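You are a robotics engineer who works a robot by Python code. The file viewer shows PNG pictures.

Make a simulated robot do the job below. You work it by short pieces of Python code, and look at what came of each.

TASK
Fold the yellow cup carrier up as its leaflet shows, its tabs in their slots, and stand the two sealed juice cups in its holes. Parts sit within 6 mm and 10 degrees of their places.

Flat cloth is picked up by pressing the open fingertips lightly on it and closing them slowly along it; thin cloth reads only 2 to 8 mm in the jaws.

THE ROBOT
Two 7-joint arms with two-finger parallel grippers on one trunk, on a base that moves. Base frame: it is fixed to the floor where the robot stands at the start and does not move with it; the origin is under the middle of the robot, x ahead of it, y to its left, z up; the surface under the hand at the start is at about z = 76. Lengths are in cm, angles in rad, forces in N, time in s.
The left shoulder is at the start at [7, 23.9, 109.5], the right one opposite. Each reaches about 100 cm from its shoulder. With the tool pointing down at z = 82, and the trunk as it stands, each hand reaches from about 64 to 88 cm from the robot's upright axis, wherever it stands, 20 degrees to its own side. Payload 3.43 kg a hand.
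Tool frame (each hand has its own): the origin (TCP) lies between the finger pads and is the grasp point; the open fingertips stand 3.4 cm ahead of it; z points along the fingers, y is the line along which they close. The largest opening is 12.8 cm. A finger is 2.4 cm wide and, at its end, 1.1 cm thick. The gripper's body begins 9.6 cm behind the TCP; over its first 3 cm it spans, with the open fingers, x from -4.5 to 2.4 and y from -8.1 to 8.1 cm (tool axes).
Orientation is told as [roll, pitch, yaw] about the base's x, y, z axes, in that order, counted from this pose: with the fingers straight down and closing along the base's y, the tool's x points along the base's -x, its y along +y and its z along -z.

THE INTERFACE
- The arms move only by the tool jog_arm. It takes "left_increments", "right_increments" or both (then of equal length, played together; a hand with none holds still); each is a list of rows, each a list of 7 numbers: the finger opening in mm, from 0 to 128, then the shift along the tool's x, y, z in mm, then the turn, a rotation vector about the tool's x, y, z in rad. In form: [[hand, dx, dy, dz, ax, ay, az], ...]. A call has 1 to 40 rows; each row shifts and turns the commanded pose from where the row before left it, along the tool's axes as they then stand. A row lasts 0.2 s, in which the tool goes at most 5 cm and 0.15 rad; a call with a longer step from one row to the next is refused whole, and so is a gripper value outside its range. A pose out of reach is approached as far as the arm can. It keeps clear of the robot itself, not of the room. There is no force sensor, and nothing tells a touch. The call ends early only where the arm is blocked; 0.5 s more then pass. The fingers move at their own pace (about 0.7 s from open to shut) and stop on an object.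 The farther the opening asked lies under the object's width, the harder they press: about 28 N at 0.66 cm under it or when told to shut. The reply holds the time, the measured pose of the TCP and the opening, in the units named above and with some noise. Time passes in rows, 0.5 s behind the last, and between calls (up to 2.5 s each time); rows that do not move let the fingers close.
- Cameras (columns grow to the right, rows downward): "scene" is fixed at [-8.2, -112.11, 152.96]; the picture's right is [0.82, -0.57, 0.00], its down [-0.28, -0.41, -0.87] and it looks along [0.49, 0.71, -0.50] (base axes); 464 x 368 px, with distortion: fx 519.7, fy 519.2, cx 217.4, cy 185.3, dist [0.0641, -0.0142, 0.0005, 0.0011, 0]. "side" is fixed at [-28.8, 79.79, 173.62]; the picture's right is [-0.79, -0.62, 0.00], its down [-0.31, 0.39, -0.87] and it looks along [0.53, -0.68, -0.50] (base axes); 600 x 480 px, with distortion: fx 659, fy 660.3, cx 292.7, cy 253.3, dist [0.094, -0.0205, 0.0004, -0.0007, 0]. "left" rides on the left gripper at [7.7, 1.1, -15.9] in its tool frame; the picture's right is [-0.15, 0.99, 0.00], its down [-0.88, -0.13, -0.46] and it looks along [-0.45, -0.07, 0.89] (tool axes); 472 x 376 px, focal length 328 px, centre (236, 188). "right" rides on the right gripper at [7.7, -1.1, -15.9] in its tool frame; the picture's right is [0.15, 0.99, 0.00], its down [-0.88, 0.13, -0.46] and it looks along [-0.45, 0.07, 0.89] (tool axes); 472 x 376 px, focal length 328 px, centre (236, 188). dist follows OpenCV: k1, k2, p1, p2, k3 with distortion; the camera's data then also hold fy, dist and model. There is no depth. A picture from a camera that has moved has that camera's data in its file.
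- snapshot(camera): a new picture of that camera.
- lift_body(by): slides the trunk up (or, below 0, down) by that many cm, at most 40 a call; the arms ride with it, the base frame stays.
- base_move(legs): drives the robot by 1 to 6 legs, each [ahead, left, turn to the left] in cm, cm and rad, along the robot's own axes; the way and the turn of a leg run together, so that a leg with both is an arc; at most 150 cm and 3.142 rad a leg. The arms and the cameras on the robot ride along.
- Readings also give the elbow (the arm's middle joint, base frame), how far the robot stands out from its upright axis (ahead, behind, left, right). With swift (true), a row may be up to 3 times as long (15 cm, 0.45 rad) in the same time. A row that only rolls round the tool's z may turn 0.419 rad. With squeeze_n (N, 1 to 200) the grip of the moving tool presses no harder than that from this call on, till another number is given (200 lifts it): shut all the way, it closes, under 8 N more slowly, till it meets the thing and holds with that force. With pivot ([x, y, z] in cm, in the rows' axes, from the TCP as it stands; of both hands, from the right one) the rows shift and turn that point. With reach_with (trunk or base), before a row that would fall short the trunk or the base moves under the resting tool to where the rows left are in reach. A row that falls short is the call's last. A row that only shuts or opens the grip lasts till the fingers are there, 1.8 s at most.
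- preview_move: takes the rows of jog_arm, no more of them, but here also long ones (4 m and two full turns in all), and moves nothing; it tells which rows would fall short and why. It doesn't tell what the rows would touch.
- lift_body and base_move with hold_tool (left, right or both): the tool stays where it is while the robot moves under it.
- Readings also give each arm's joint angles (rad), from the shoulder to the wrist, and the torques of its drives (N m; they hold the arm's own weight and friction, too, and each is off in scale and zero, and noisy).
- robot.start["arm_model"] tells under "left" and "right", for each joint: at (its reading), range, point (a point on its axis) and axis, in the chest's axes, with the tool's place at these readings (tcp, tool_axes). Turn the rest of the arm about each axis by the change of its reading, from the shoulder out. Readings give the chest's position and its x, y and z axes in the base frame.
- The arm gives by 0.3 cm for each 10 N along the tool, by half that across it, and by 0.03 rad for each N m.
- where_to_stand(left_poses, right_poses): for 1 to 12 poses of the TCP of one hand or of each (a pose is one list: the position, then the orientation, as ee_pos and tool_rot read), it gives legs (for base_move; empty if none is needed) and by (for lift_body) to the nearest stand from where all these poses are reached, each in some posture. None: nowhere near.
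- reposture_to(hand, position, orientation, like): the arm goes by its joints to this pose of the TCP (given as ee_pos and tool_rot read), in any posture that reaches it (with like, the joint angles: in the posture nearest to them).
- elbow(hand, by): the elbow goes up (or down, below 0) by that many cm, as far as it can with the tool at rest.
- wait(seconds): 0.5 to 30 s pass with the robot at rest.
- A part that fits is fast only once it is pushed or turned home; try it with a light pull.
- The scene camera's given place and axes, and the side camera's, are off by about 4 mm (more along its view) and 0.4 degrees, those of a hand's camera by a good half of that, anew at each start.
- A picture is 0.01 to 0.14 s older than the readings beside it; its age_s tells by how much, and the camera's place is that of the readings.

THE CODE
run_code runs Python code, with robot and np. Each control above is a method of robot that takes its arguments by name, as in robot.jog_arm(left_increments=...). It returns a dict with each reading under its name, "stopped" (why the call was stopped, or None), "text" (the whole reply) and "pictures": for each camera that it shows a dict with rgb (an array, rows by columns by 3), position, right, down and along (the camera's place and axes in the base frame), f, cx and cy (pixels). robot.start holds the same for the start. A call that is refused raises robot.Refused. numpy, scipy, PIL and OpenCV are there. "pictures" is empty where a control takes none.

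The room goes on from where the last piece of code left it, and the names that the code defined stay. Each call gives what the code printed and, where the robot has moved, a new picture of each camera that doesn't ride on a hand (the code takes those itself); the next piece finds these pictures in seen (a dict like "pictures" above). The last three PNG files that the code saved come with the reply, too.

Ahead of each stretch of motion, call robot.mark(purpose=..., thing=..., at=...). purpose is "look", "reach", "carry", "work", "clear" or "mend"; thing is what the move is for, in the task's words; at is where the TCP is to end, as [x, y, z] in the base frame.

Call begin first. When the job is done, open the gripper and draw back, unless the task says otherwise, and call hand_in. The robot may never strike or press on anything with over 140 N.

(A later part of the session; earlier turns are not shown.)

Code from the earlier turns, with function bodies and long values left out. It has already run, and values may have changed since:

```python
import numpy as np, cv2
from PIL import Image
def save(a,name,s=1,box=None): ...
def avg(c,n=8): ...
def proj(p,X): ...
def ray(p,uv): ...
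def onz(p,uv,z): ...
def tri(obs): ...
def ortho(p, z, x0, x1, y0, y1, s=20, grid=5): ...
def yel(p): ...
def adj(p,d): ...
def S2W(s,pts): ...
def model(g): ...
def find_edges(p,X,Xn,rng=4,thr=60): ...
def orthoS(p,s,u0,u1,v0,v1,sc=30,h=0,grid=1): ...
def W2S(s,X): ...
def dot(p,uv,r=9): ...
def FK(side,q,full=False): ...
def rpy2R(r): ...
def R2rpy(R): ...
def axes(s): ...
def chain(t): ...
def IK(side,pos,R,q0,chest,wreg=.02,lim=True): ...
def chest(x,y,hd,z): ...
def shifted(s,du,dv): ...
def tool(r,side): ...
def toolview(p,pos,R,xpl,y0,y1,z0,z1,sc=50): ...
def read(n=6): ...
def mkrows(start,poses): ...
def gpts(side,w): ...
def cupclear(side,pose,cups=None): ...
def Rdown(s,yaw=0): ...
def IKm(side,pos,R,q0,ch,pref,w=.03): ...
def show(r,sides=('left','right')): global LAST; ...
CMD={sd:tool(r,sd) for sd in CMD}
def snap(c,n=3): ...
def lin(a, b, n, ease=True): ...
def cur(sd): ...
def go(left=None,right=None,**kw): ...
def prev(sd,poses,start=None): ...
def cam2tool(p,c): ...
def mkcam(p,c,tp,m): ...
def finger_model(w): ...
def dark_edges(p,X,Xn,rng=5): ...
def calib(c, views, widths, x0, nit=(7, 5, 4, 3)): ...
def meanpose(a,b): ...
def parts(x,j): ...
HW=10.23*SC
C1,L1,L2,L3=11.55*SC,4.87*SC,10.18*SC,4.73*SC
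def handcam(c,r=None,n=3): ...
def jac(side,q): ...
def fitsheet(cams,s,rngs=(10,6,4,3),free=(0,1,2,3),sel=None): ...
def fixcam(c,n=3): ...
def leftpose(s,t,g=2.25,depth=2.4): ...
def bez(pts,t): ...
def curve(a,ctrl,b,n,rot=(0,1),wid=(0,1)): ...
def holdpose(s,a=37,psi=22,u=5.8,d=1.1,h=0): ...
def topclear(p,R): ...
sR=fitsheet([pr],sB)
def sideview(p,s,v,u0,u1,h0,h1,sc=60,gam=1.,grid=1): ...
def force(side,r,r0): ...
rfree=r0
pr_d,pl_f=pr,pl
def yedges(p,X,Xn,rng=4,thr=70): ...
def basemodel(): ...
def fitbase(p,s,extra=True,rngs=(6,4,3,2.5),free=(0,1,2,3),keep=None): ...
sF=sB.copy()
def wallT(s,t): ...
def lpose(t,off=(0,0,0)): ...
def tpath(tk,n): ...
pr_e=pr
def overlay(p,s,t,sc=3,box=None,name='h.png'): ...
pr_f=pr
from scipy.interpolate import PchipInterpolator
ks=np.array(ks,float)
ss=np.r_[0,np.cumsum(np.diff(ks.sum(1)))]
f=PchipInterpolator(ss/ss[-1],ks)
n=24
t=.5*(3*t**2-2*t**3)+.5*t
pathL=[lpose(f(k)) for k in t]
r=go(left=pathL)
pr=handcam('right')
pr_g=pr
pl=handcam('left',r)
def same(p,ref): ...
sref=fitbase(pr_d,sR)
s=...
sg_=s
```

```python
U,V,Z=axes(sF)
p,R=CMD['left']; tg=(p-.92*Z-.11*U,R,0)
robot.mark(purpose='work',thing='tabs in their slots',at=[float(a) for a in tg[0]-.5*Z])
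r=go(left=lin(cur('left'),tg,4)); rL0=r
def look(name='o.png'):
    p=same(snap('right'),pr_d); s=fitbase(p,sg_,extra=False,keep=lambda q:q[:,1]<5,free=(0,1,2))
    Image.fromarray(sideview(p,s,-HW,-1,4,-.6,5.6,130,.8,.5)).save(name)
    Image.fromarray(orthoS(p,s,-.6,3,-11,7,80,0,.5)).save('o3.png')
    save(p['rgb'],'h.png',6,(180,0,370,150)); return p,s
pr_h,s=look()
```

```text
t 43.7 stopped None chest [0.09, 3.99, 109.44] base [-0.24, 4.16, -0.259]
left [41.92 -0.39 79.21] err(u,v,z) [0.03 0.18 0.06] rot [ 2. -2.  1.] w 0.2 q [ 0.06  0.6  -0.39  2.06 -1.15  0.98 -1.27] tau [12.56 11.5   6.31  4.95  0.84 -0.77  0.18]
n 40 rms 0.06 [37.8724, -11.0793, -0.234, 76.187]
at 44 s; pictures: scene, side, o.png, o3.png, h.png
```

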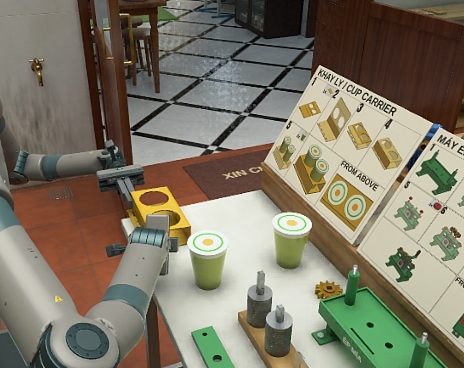

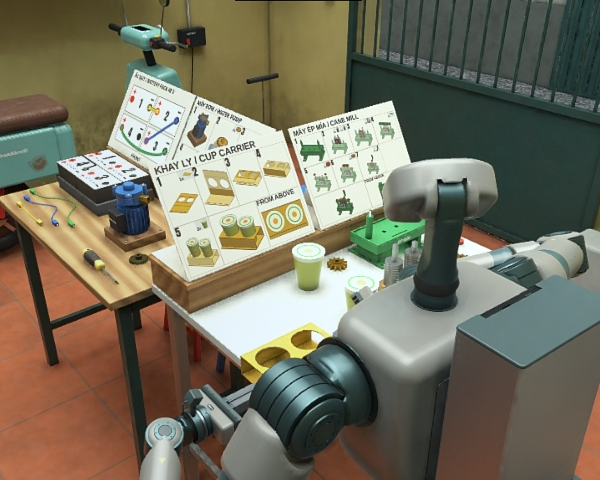

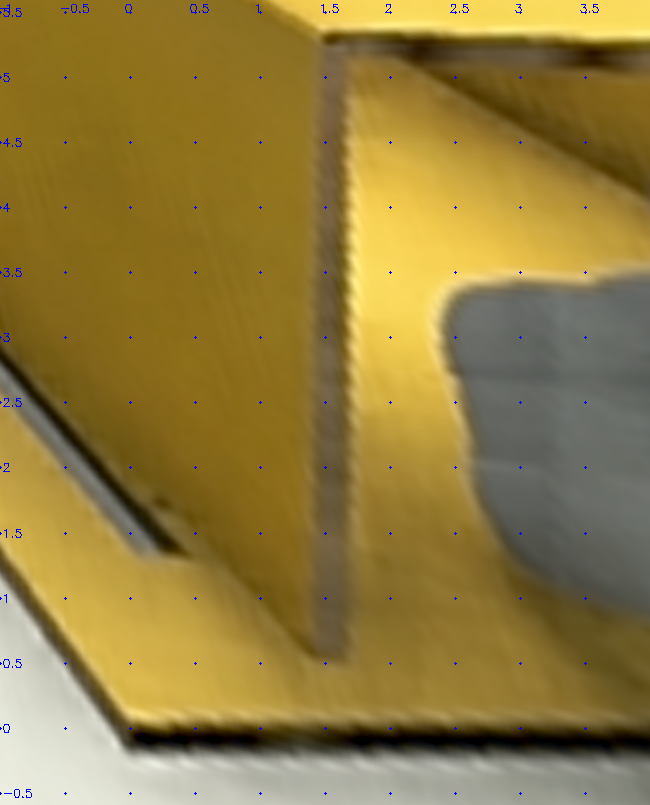

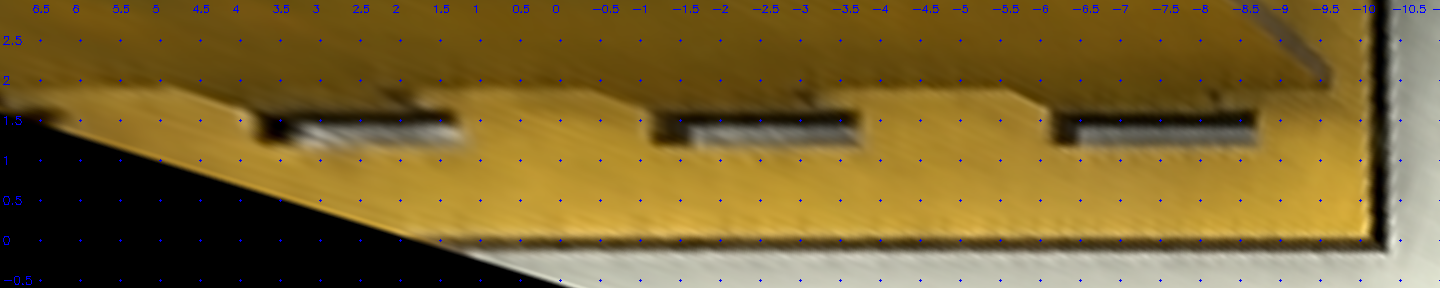

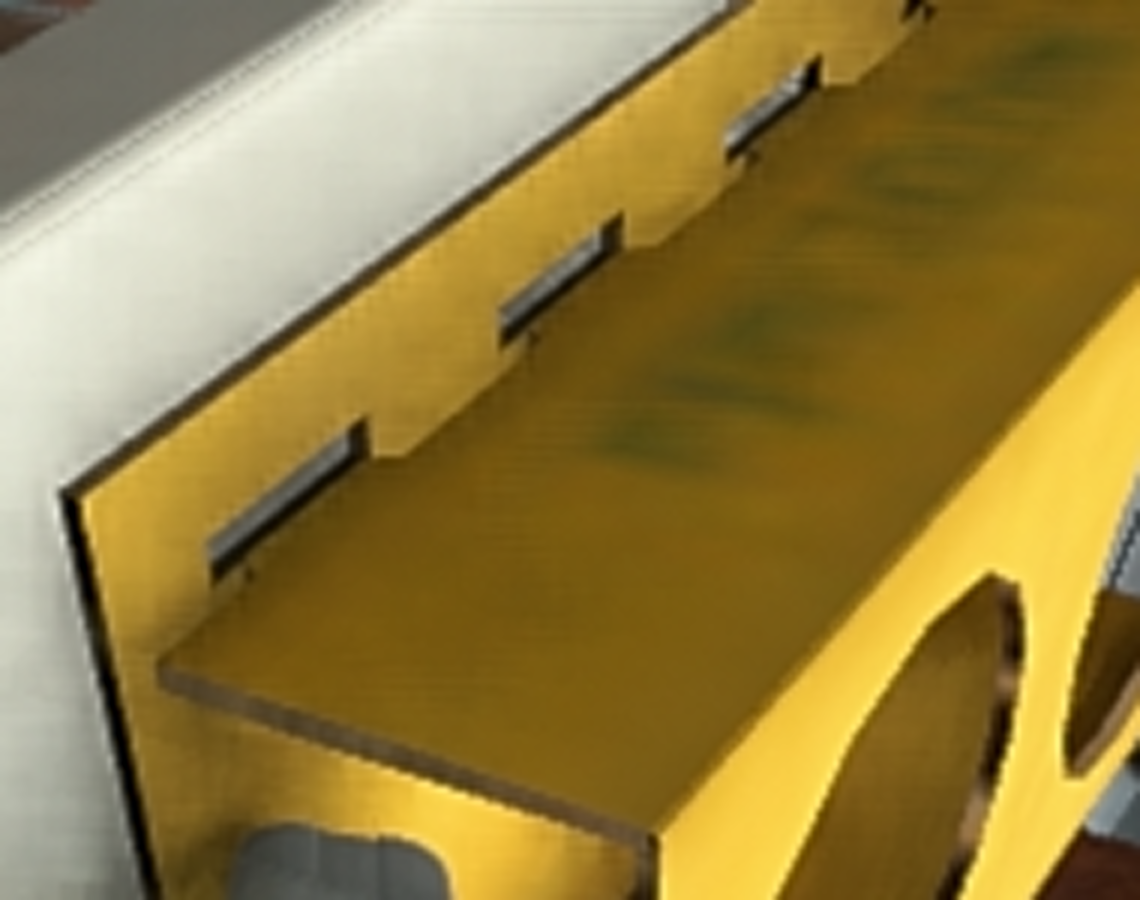

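```python
p,R=CMD['left']
r=go(left=[(p-.09*U-.05*Z,R,0),(p-.13*U-.13*Z,R,0),(p-.13*U-.27*Z,R,0),(p-.13*U-.4*Z,R,0)])
print(force('left',r,rL0))
pr_i,s=look()
```

```text
t 44.8 stopped None chest [0.07, 3.99, 109.44] base [-0.24, 4.15, -0.259]
left [41.69 -0.47 78.8 ] err(u,v,z) [-0.04  0.04  0.05] rot [ 1. -6. -1.] w 0.2 q [ 0.05  0.59 -0.38  2.05 -1.15  0.98 -1.28] tau [11.36 11.25  6.29  3.72  0.54 -0.49  0.45]
[-0.59  0.71  2.71]
n 35 rms 0.06 [37.8603, -11.0898, -0.233, 76.187]
at 45 s; pictures: scene, side, o.png, o3.png, h.png
```

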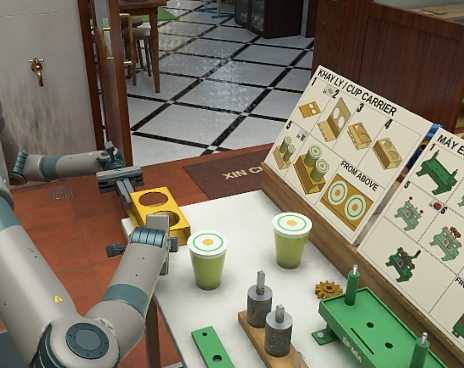

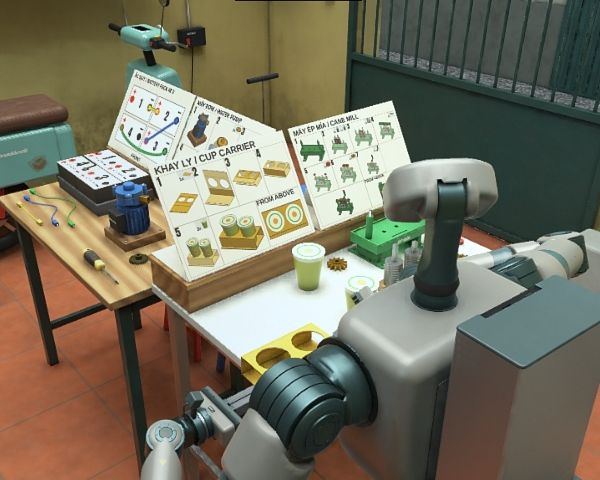

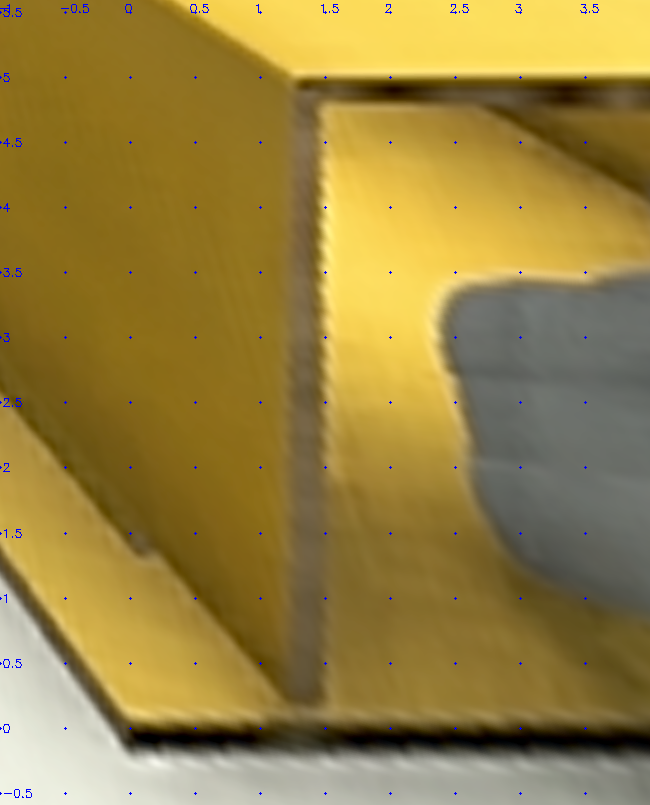

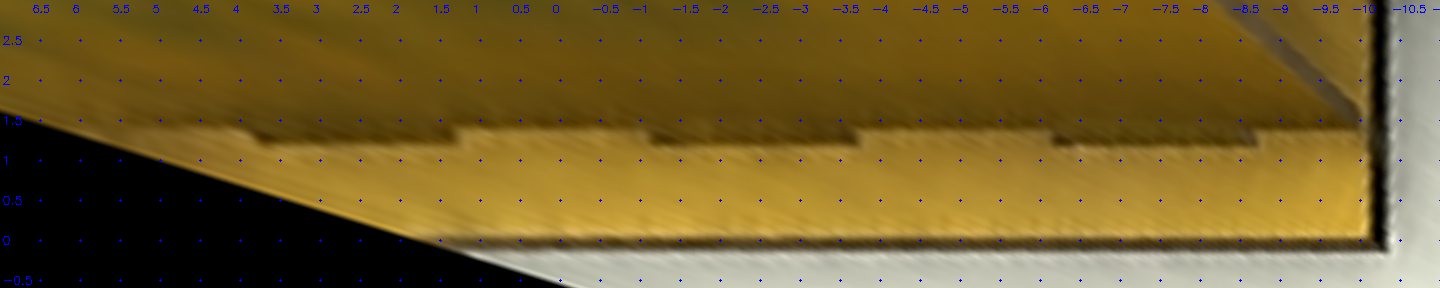

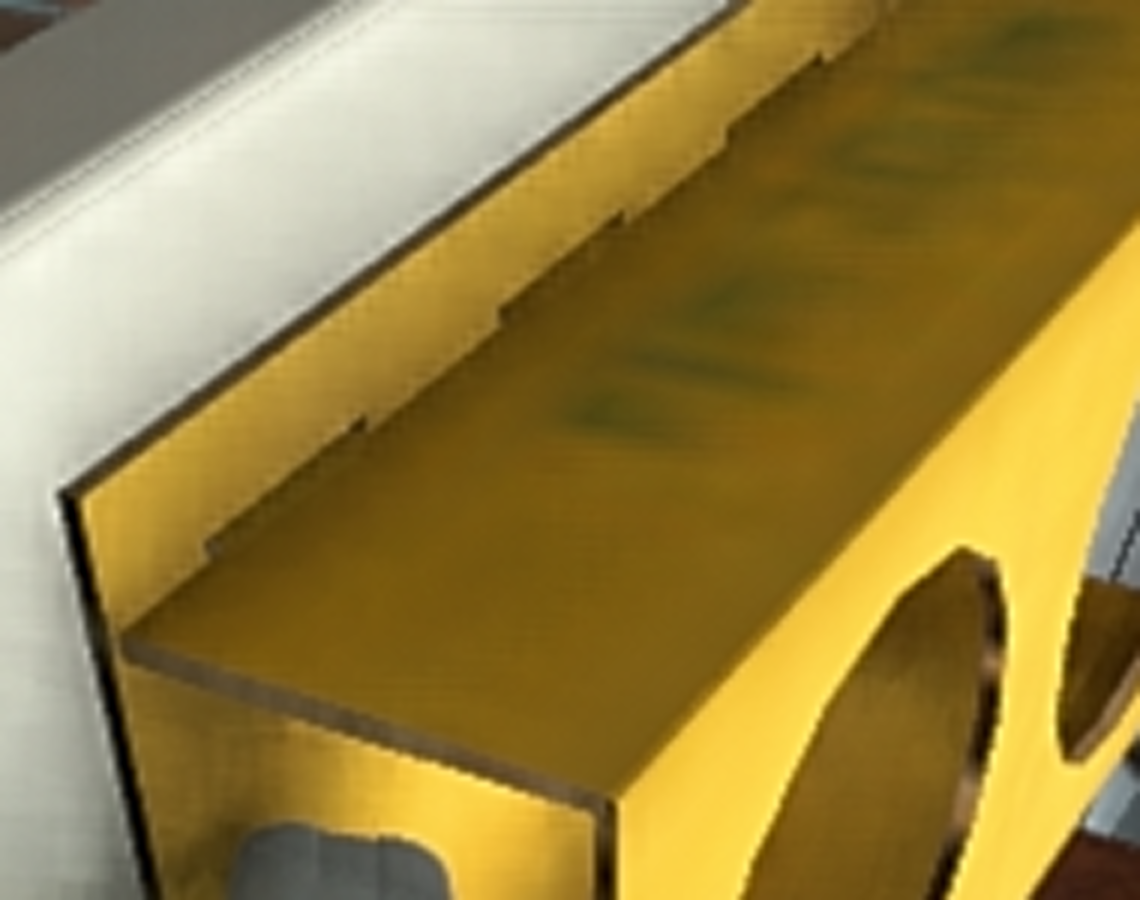

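```python
p,R=CMD['left']; pin=p.copy()
robot.mark(purpose='work',thing='tabs in their slots',at=[float(a) for a in p-.2*Z])
r=go(left=[(p+.03*U-.15*Z,R,0),(p+.05*U-.3*Z,R,0),(p+.05*U-.42*Z,R,0),(p+.05*U-.48*Z,R,0)])
print(force('left',r,rL0),'right',force('right',r,rfree))
pr_j,s=look()
```

```text
t 45.6 stopped None chest [0.13, 4.04, 109.39] base [-0.24, 4.15, -0.259]
left [41.66 -0.49 78.65] err(u,v,z) [-0.12  0.02  0.38] rot [ -5. -12.  -1.] w 0.2 q [ 0.05  0.59 -0.38  2.04 -1.14  0.99 -1.3 ] tau [10.43 13.4   5.09  0.72 -0.78 -0.47  0.49]
[-2.4  -0.35  9.2 ] right [ 0.22 -0.81  9.83]
n 36 rms 0.07 [37.8577, -11.0892, -0.2326, 76.187]
at 46 s; pictures: scene, side, o.png, o3.png, h.png
```

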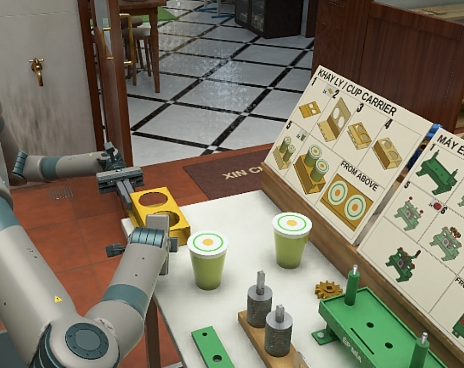

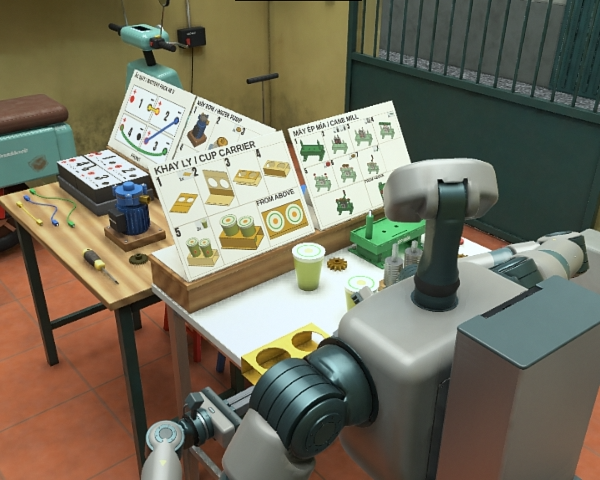

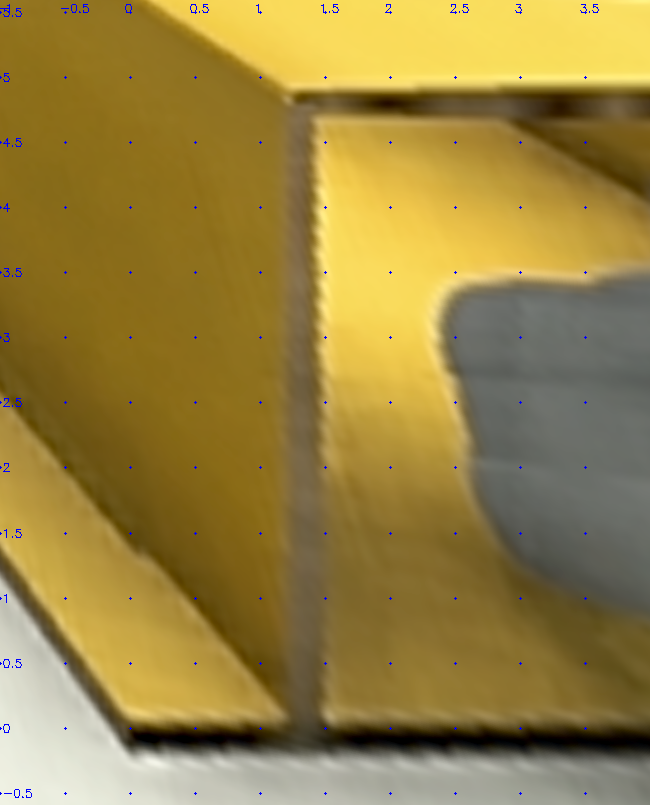

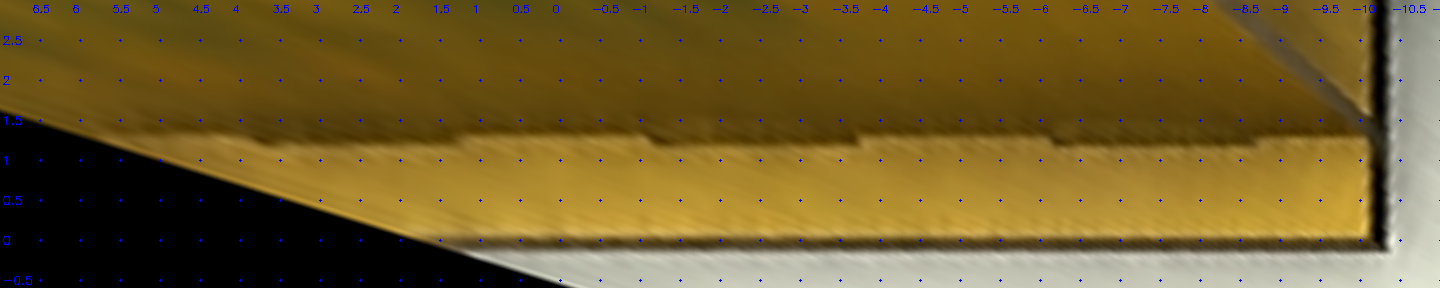

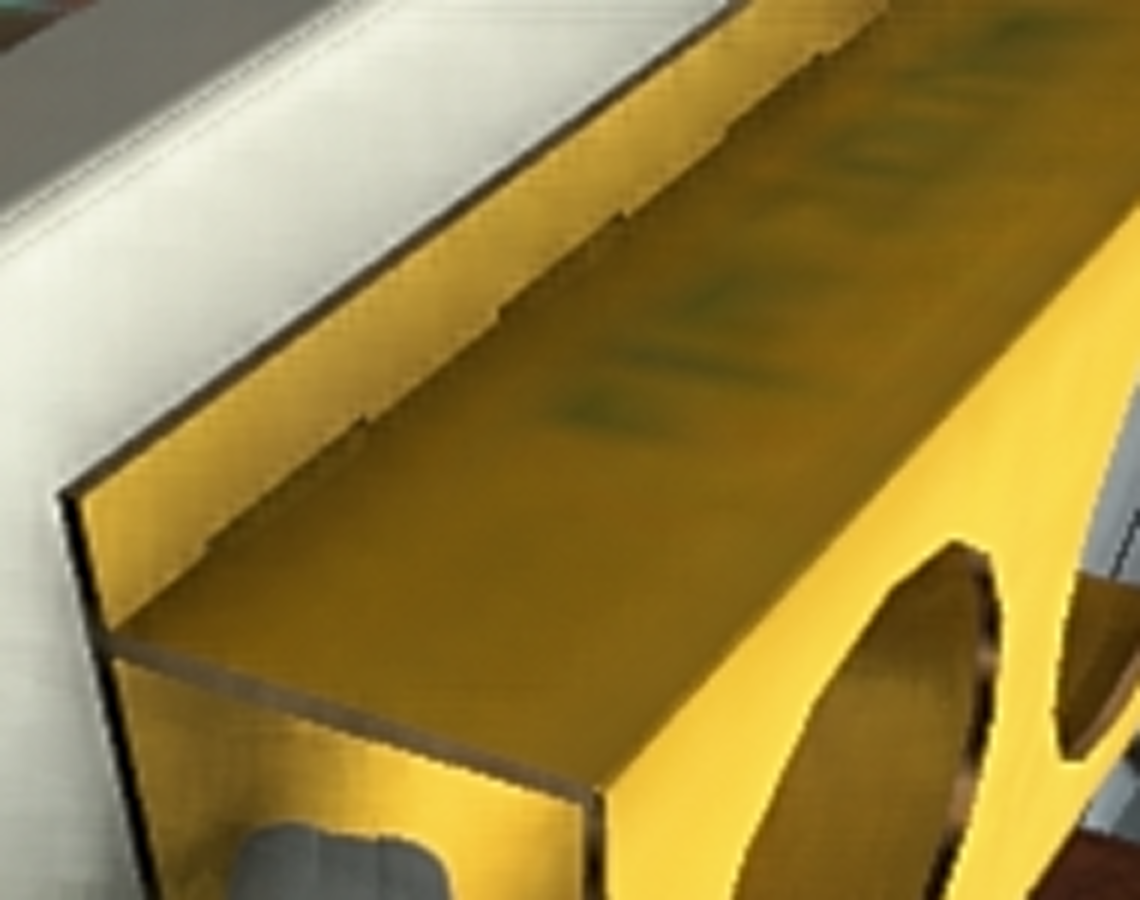

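```python
p,R=CMD['left']; ppress=p.copy()
r=go(left=[(p+.03*U-.12*Z,R,0),(p+.05*U-.22*Z,R,0)])
print(force('left',r,rL0),'right',force('right',r,rfree))
pr_k,s=look('o1.png')
r=go(left=[(p+.03*U+.1*Z,R,0),(p+.03*U+.35*Z,R,0),(p+.03*U+.55*Z,R,0),(p+.03*U+.68*Z,R,0)])
print(force('left',r,rL0),'right',force('right',r,rfree))
pr_l,s=look()
Image.fromarray(np.hstack([np.array(Image.open('o1.png')),np.array(Image.open('o.png'))])).save('o.png')
pl=handcam('left',r); save(pl['rgb'],'h2.png',3,(60,60,400,290))
```

```text
t 46.2 stopped None chest [0.11, 4.05, 109.39] base [-0.24, 4.15, -0.259]
left [41.66 -0.49 78.63] err(u,v,z) [-0.17  0.02  0.58] rot [-10. -12.   2.] w 0.2 q [ 0.05  0.59 -0.38  2.04 -1.14  0.99 -1.31] tau [ 7.36 13.8   3.55 -1.29 -1.64 -0.18  0.37]
[-1.47  0.88 15.67] right [ 0.83 -0.61  9.41]
n 32 rms 0.05 [37.8594, -11.081, -0.2326, 76.187]
t 47.2 stopped None chest [0.14, 3.92, 109.54] base [-0.24, 4.15, -0.259]
left [41.7  -0.48 78.87] err(u,v,z) [-0.11  0.04 -0.08] rot [-6. -1.  5.] w 0.2 q [ 0.05  0.59 -0.38  2.05 -1.15  0.98 -1.28] tau [13.55 12.79  7.24  5.41  0.56 -0.9   0.32]
[ 0.11 -3.68 -1.73] right [-0.18  0.05  9.56]
n 32 rms 0.06 [37.8966, -11.0962, -0.2371, 76.187]
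at 47 s; pictures: scene, side, h.png, o.png, h2.png
```

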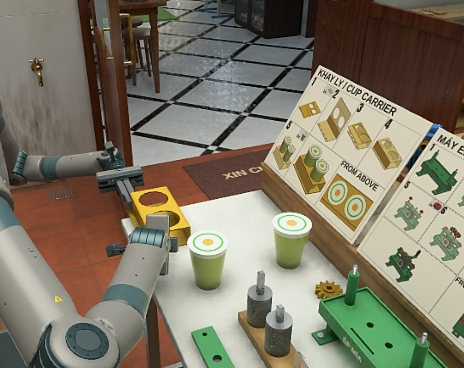

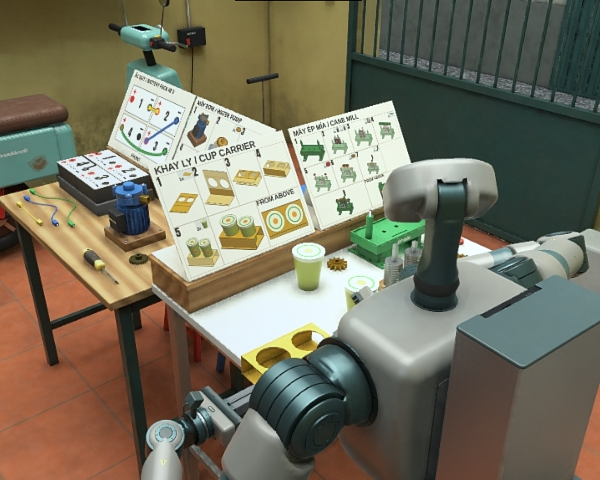

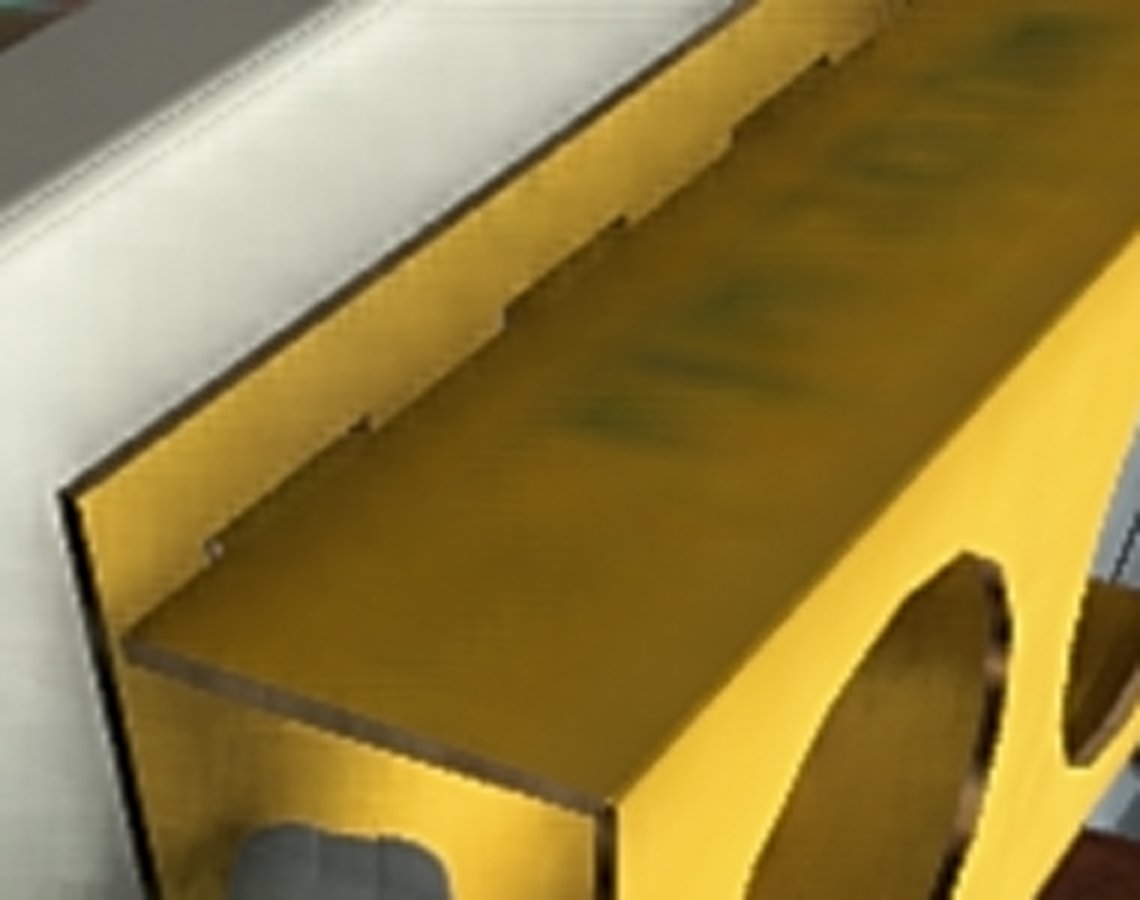

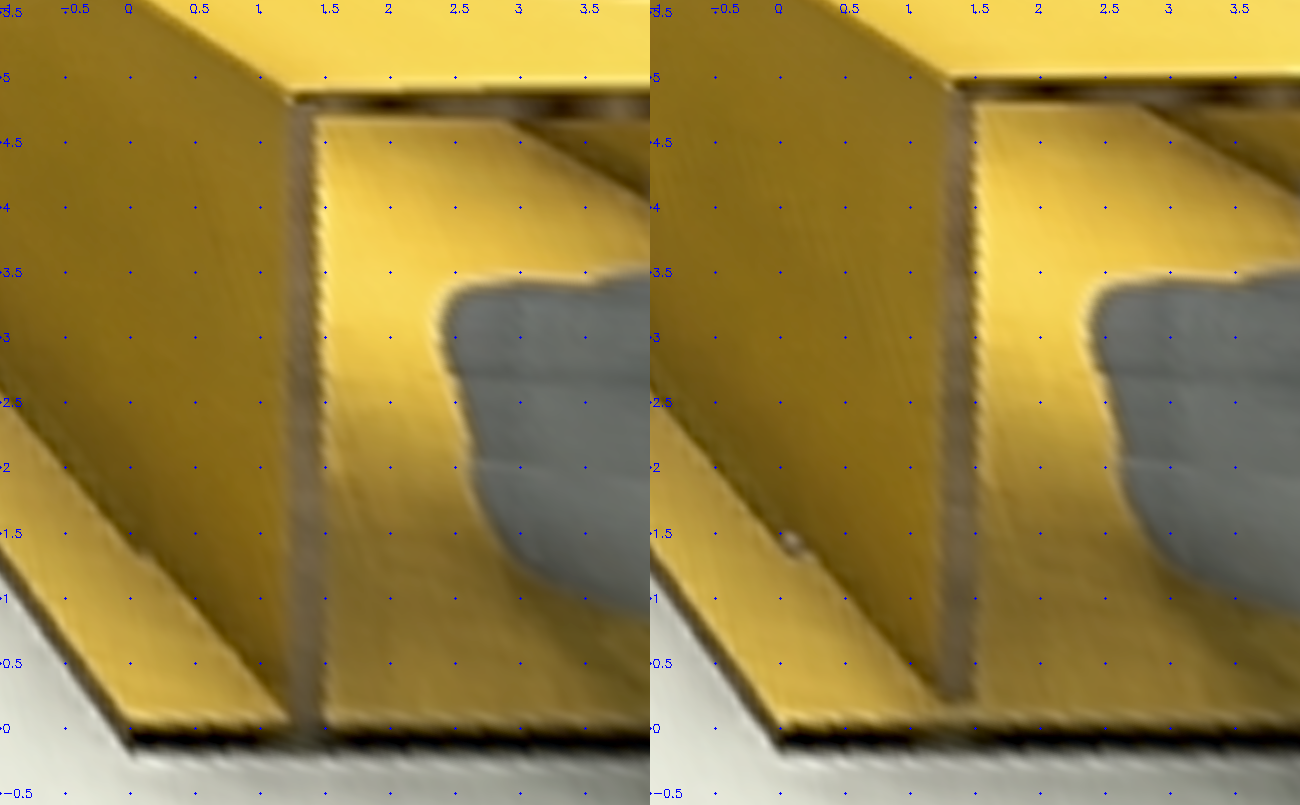

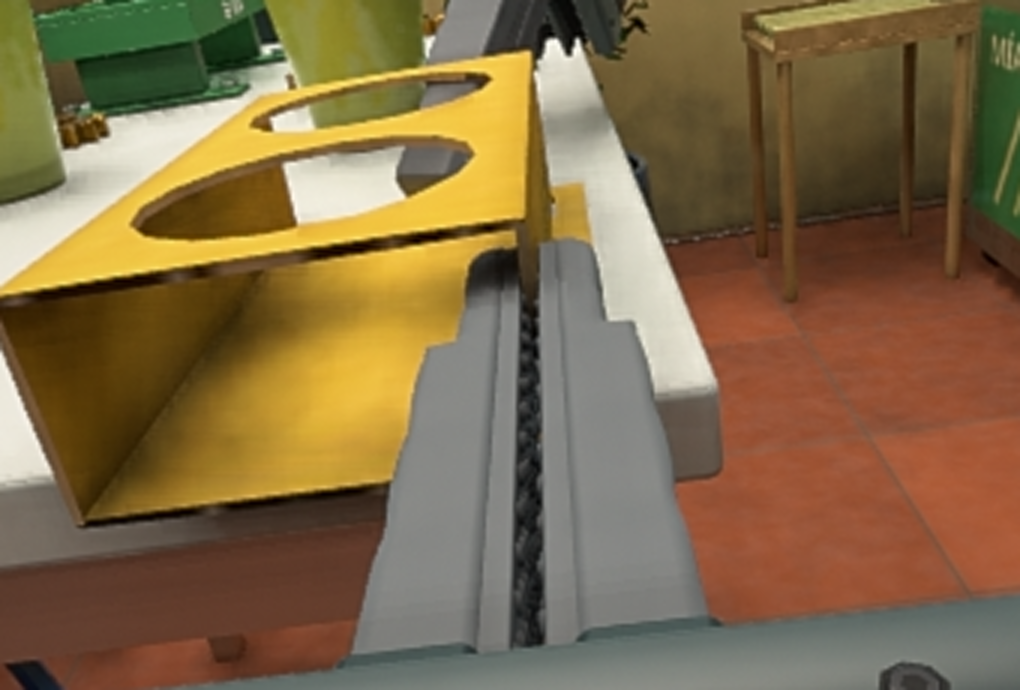

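```python
p,R=CMD['left']
r=go(left=[(p+.15*Z,R,0),(p+.3*Z,R,0)])
print(force('left',r,rL0),'right',force('right',r,rfree))
pr_m,s=look()
pl=handcam('left',r); save(pl['rgb'],'h2.png',3,(60,60,400,290))
Image.fromarray(np.vstack([orthoS(p_,sg_,-.6,3,-11,7,80,0,.5) for p_ in [pr_k,pr_l,pr_m]])).save('o3.png')
Image.fromarray(np.hstack([sideview(p_,sg_,-HW,-.5,3,-.6,5.6,130,.8,.5) for p_ in [pr_k,pr_l,pr_m]])).save('o.png')
```

```text
t 47.9 stopped None chest [0.16, 3.9, 109.54] base [-0.23, 4.15, -0.259]
left [41.62 -0.59 79.29] err(u,v,z) [-0.16 -0.09  0.04] rot [5. 0. 5.] w 0.2 q [ 0.06  0.6  -0.39  2.06 -1.16  0.97 -1.26] tau [13.54 12.55  7.52  5.75  0.92 -0.87  0.17]
[ 0.57 -4.   -2.67] right [0.66 0.23 8.68]
n 33 rms 0.06 [37.9552, -11.1095, -0.2433, 76.187]
at 48 s; pictures: scene, side, h2.png, o3.png, o.png
```

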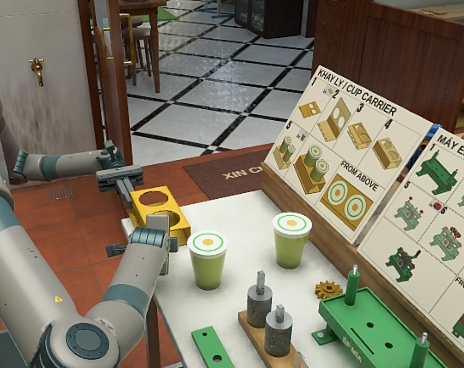

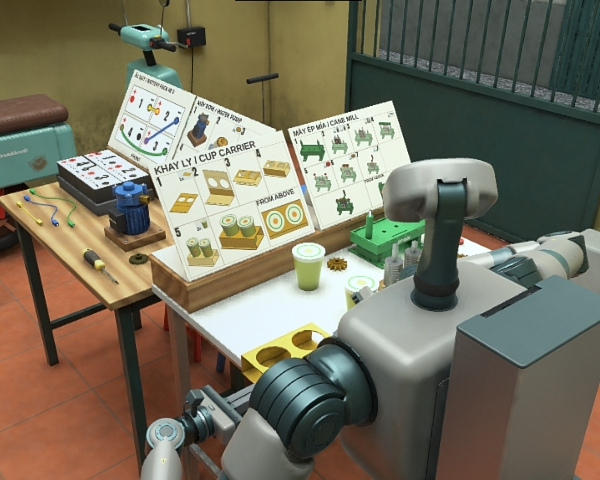

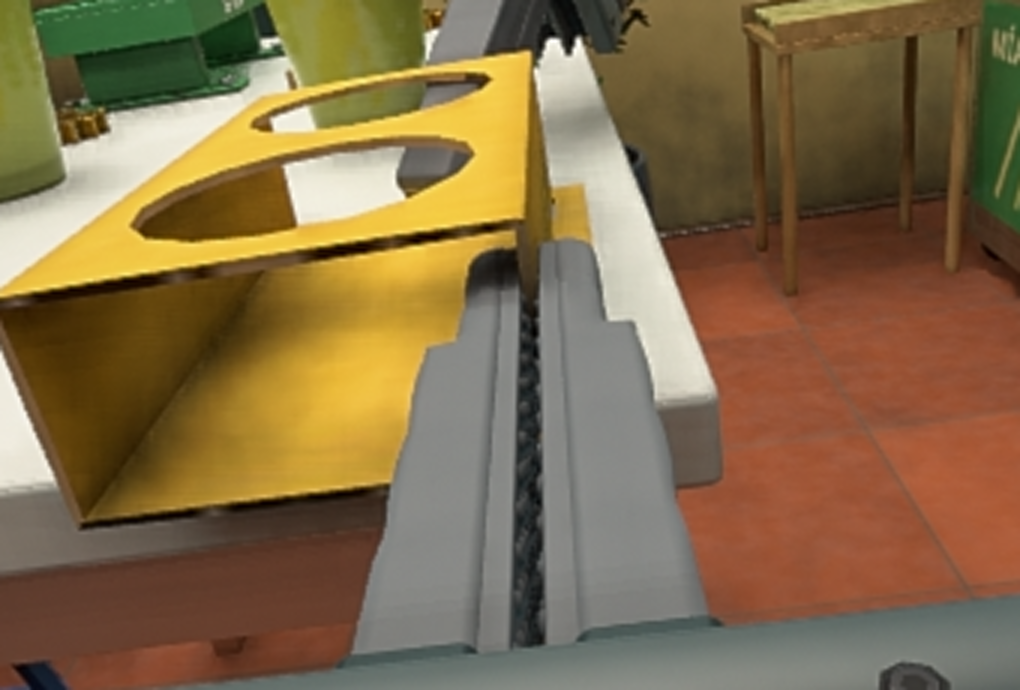

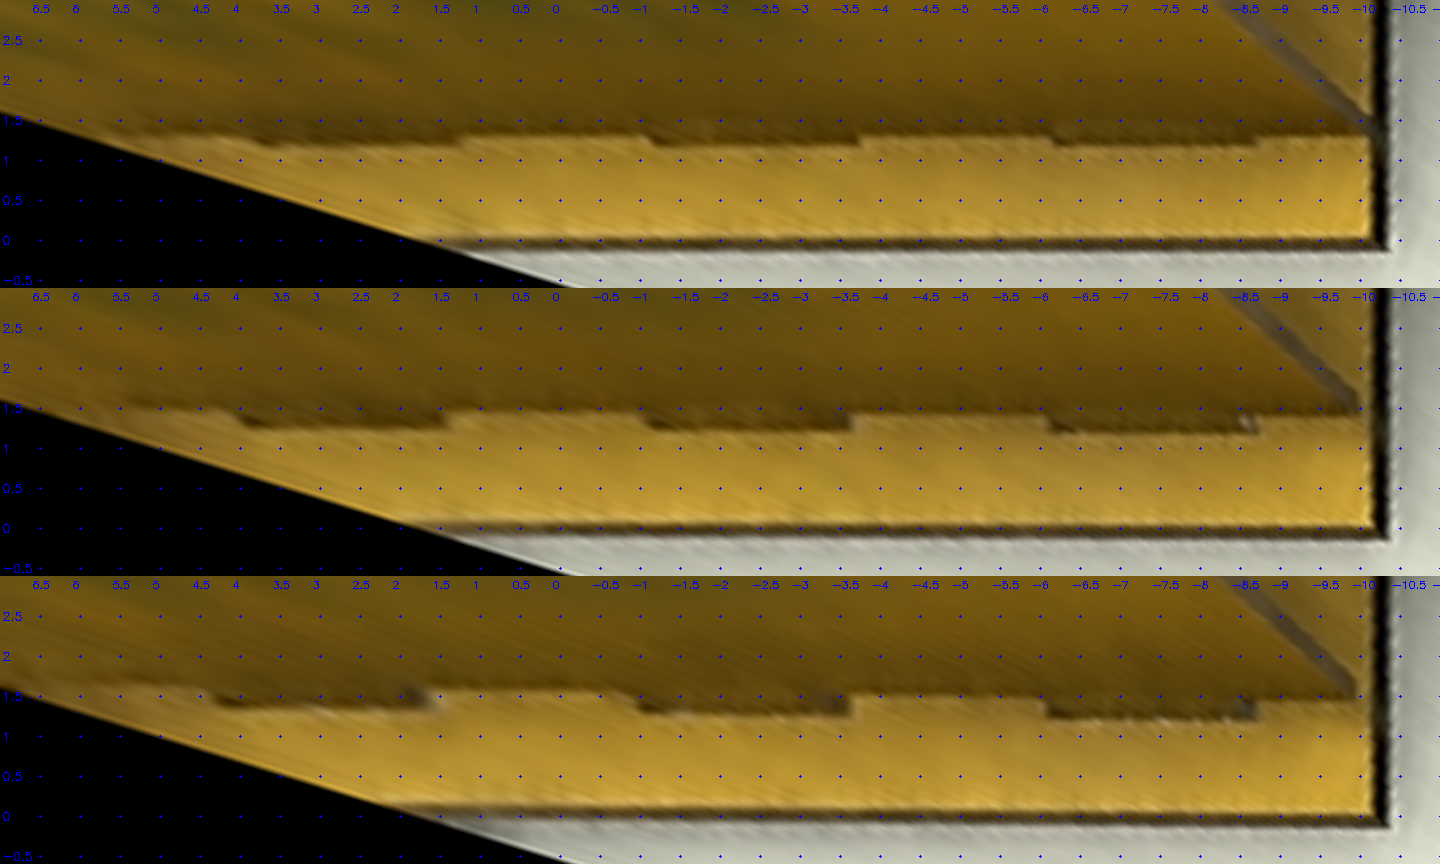

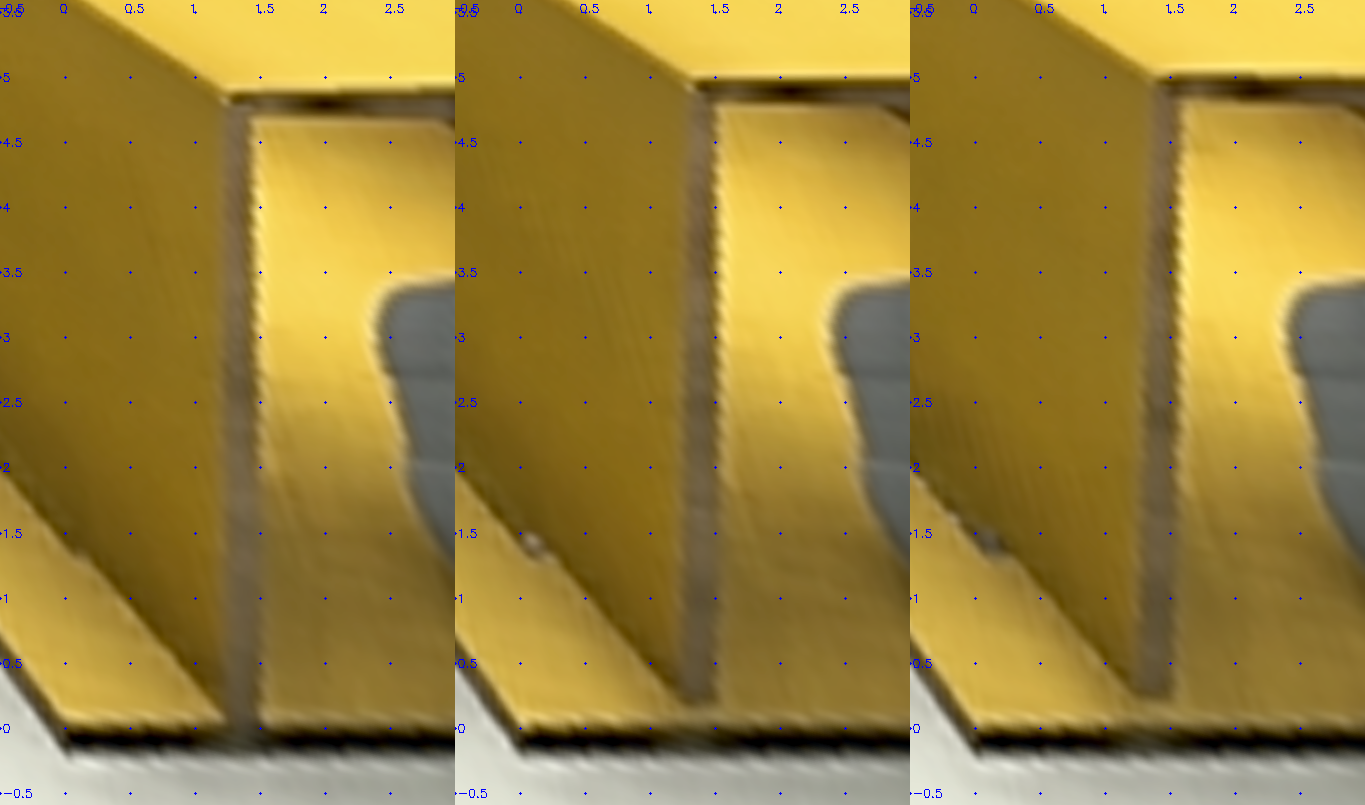

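```python
p,R=CMD['left']
r=go(left=[(p+.25*Z,R,0),(p+.5*Z,R,0)])
print(force('left',r,rL0),'right',force('right',r,rfree))
pr_n,s=look()
pl=handcam('left',r); save(pl['rgb'],'h2.png',3,(60,60,400,290))
Image.fromarray(np.vstack([orthoS(p_,sg_,-.6,3,-11,7,80,0,.5) for p_ in [pr_m,pr_n]])).save('o3.png')
Image.fromarray(np.hstack([sideview(p_,sg_,-HW,-.5,3,-.6,5.6,130,.8,.5) for p_ in [pr_m,pr_n]])).save('o.png')
```

```text
t 48.5 stopped None chest [0.16, 3.89, 109.55] base [-0.24, 4.15, -0.259]
left [41.84 -0.54 79.81] err(u,v,z) [0.04 0.01 0.06] rot [-8.  0.  7.] w 0.2 q [ 0.06  0.6  -0.38  2.07 -1.15  0.97 -1.26] tau [13.3  12.64  7.05  5.56  0.81 -0.6   0.18]
[ 0.98 -3.7  -1.84] right [0.27 0.5  8.81]
n 41 rms 0.07 [37.8886, -11.0944, -0.2361, 76.187]
at 49 s; pictures: scene, side, h2.png, o3.png, o.png
```

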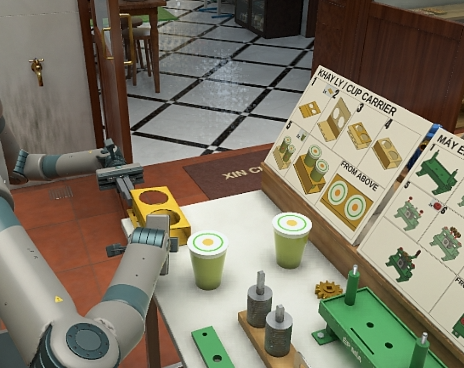

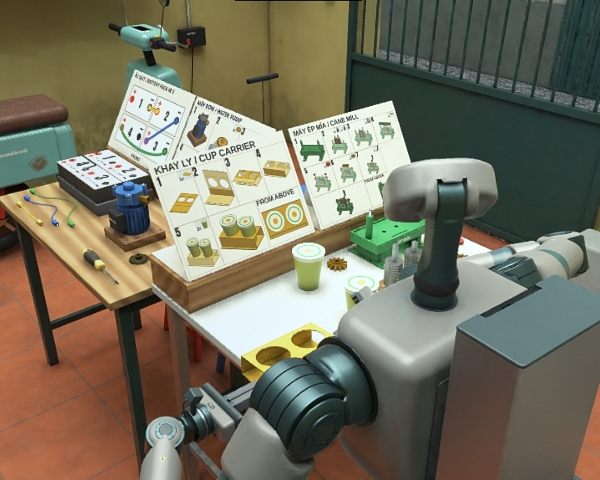

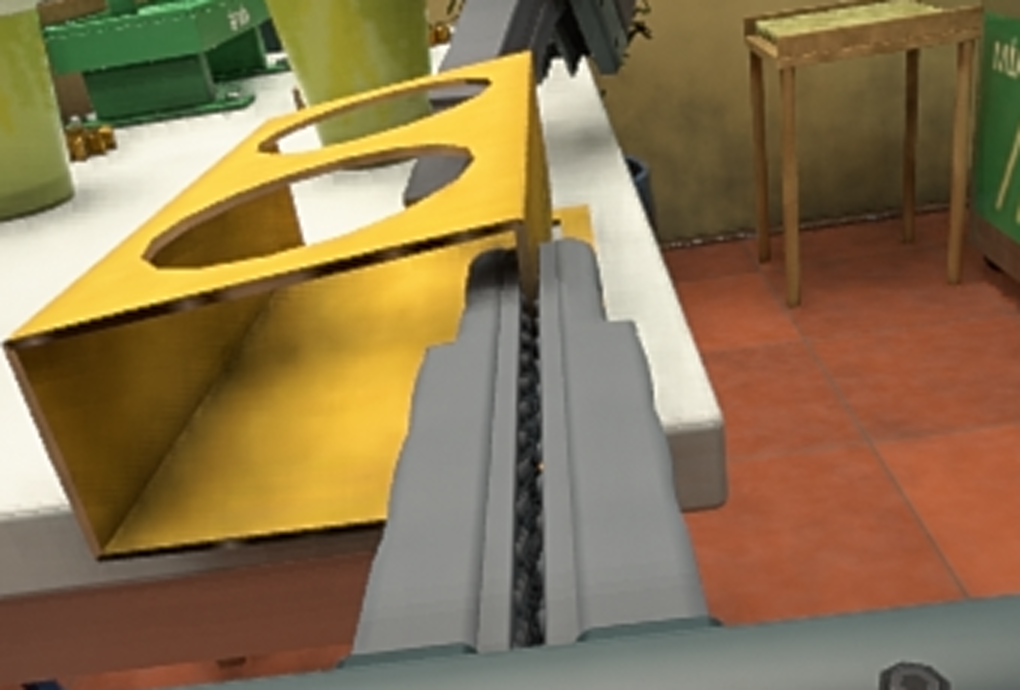

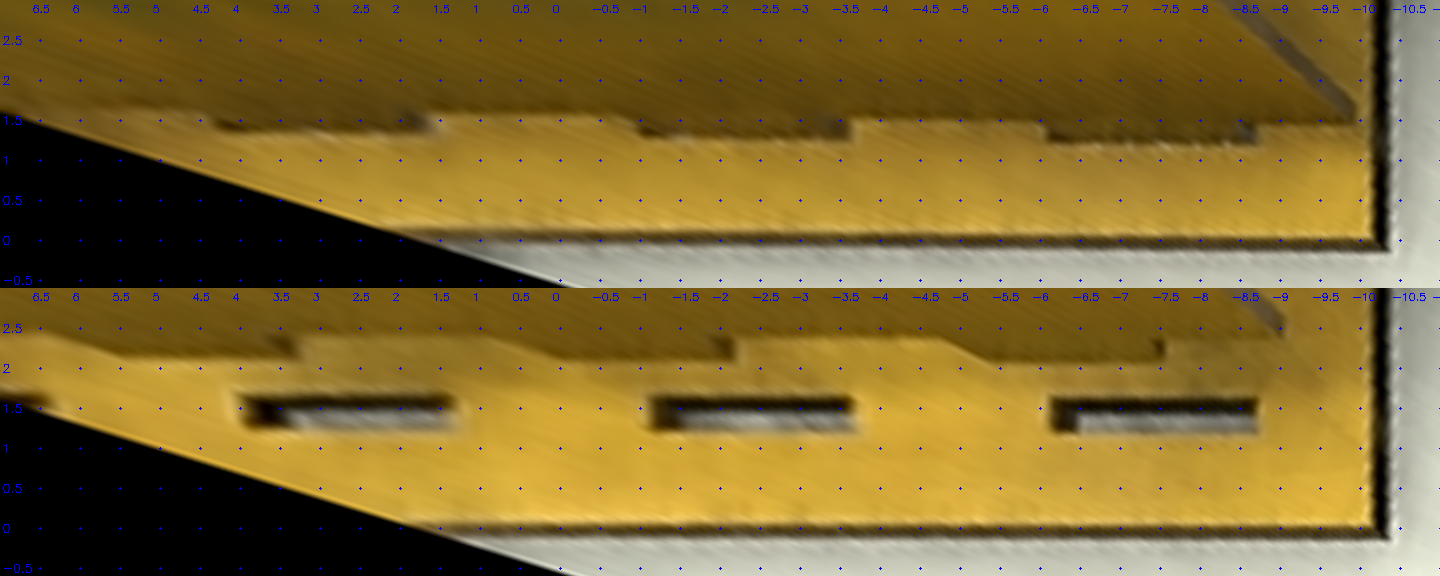

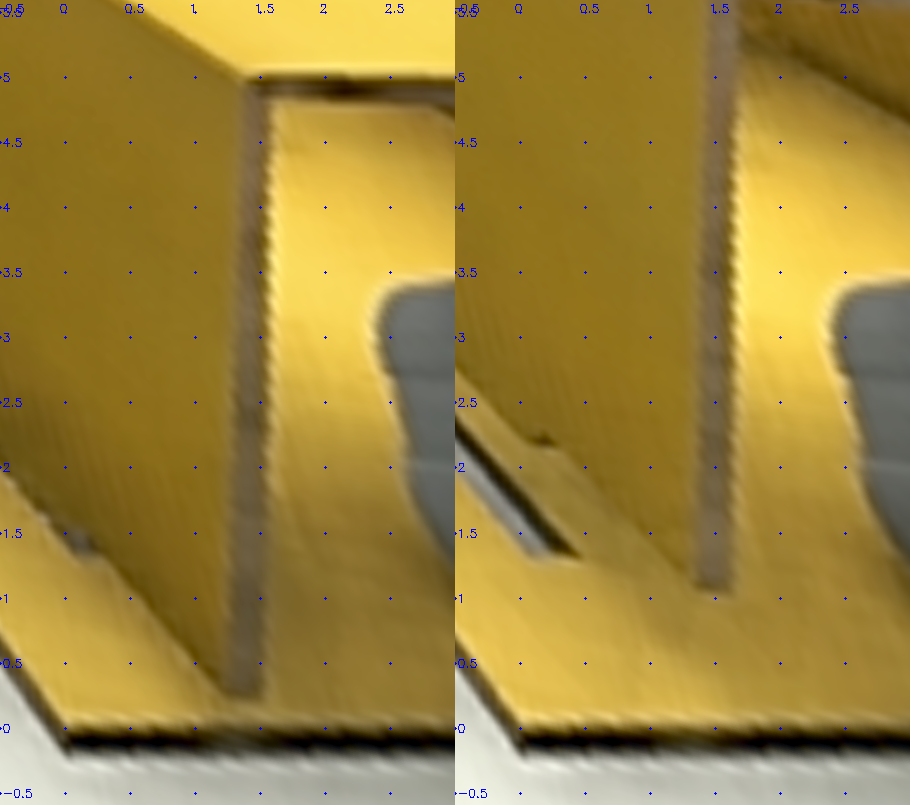

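```python
p,R=CMD['left']
robot.mark(purpose='mend',thing='tabs in their slots',at=[float(a) for a in pin])
path=[(pin+.06*U+1.5*Z,R,0),(pin+.04*U+1.9*Z,R,0),(pin+.02*U+1.7*Z,R,0),(pin+1.2*Z,R,0),(pin+.75*Z,R,0),(pin+.45*Z,R,0),(pin+.35*Z,R,0)]
r=go(left=path); rL1=r
pr_o,s=look()
```

```text
t 50.2 stopped None chest [0.14, 3.92, 109.55] base [-0.24, 4.16, -0.259]
left [41.79 -0.51 79.27] err(u,v,z) [0.06 0.03 0.17] rot [-11.  -0.   4.] w 0.2 q [ 0.05  0.59 -0.38  2.06 -1.14  0.97 -1.28] tau [12.53 12.18  5.8   3.78  0.6  -0.57  0.24]
n 41 rms 0.07 [37.8323, -11.1005, -0.2302, 76.187]
at 50 s; pictures: scene, side, o.png, o3.png, h.png
```

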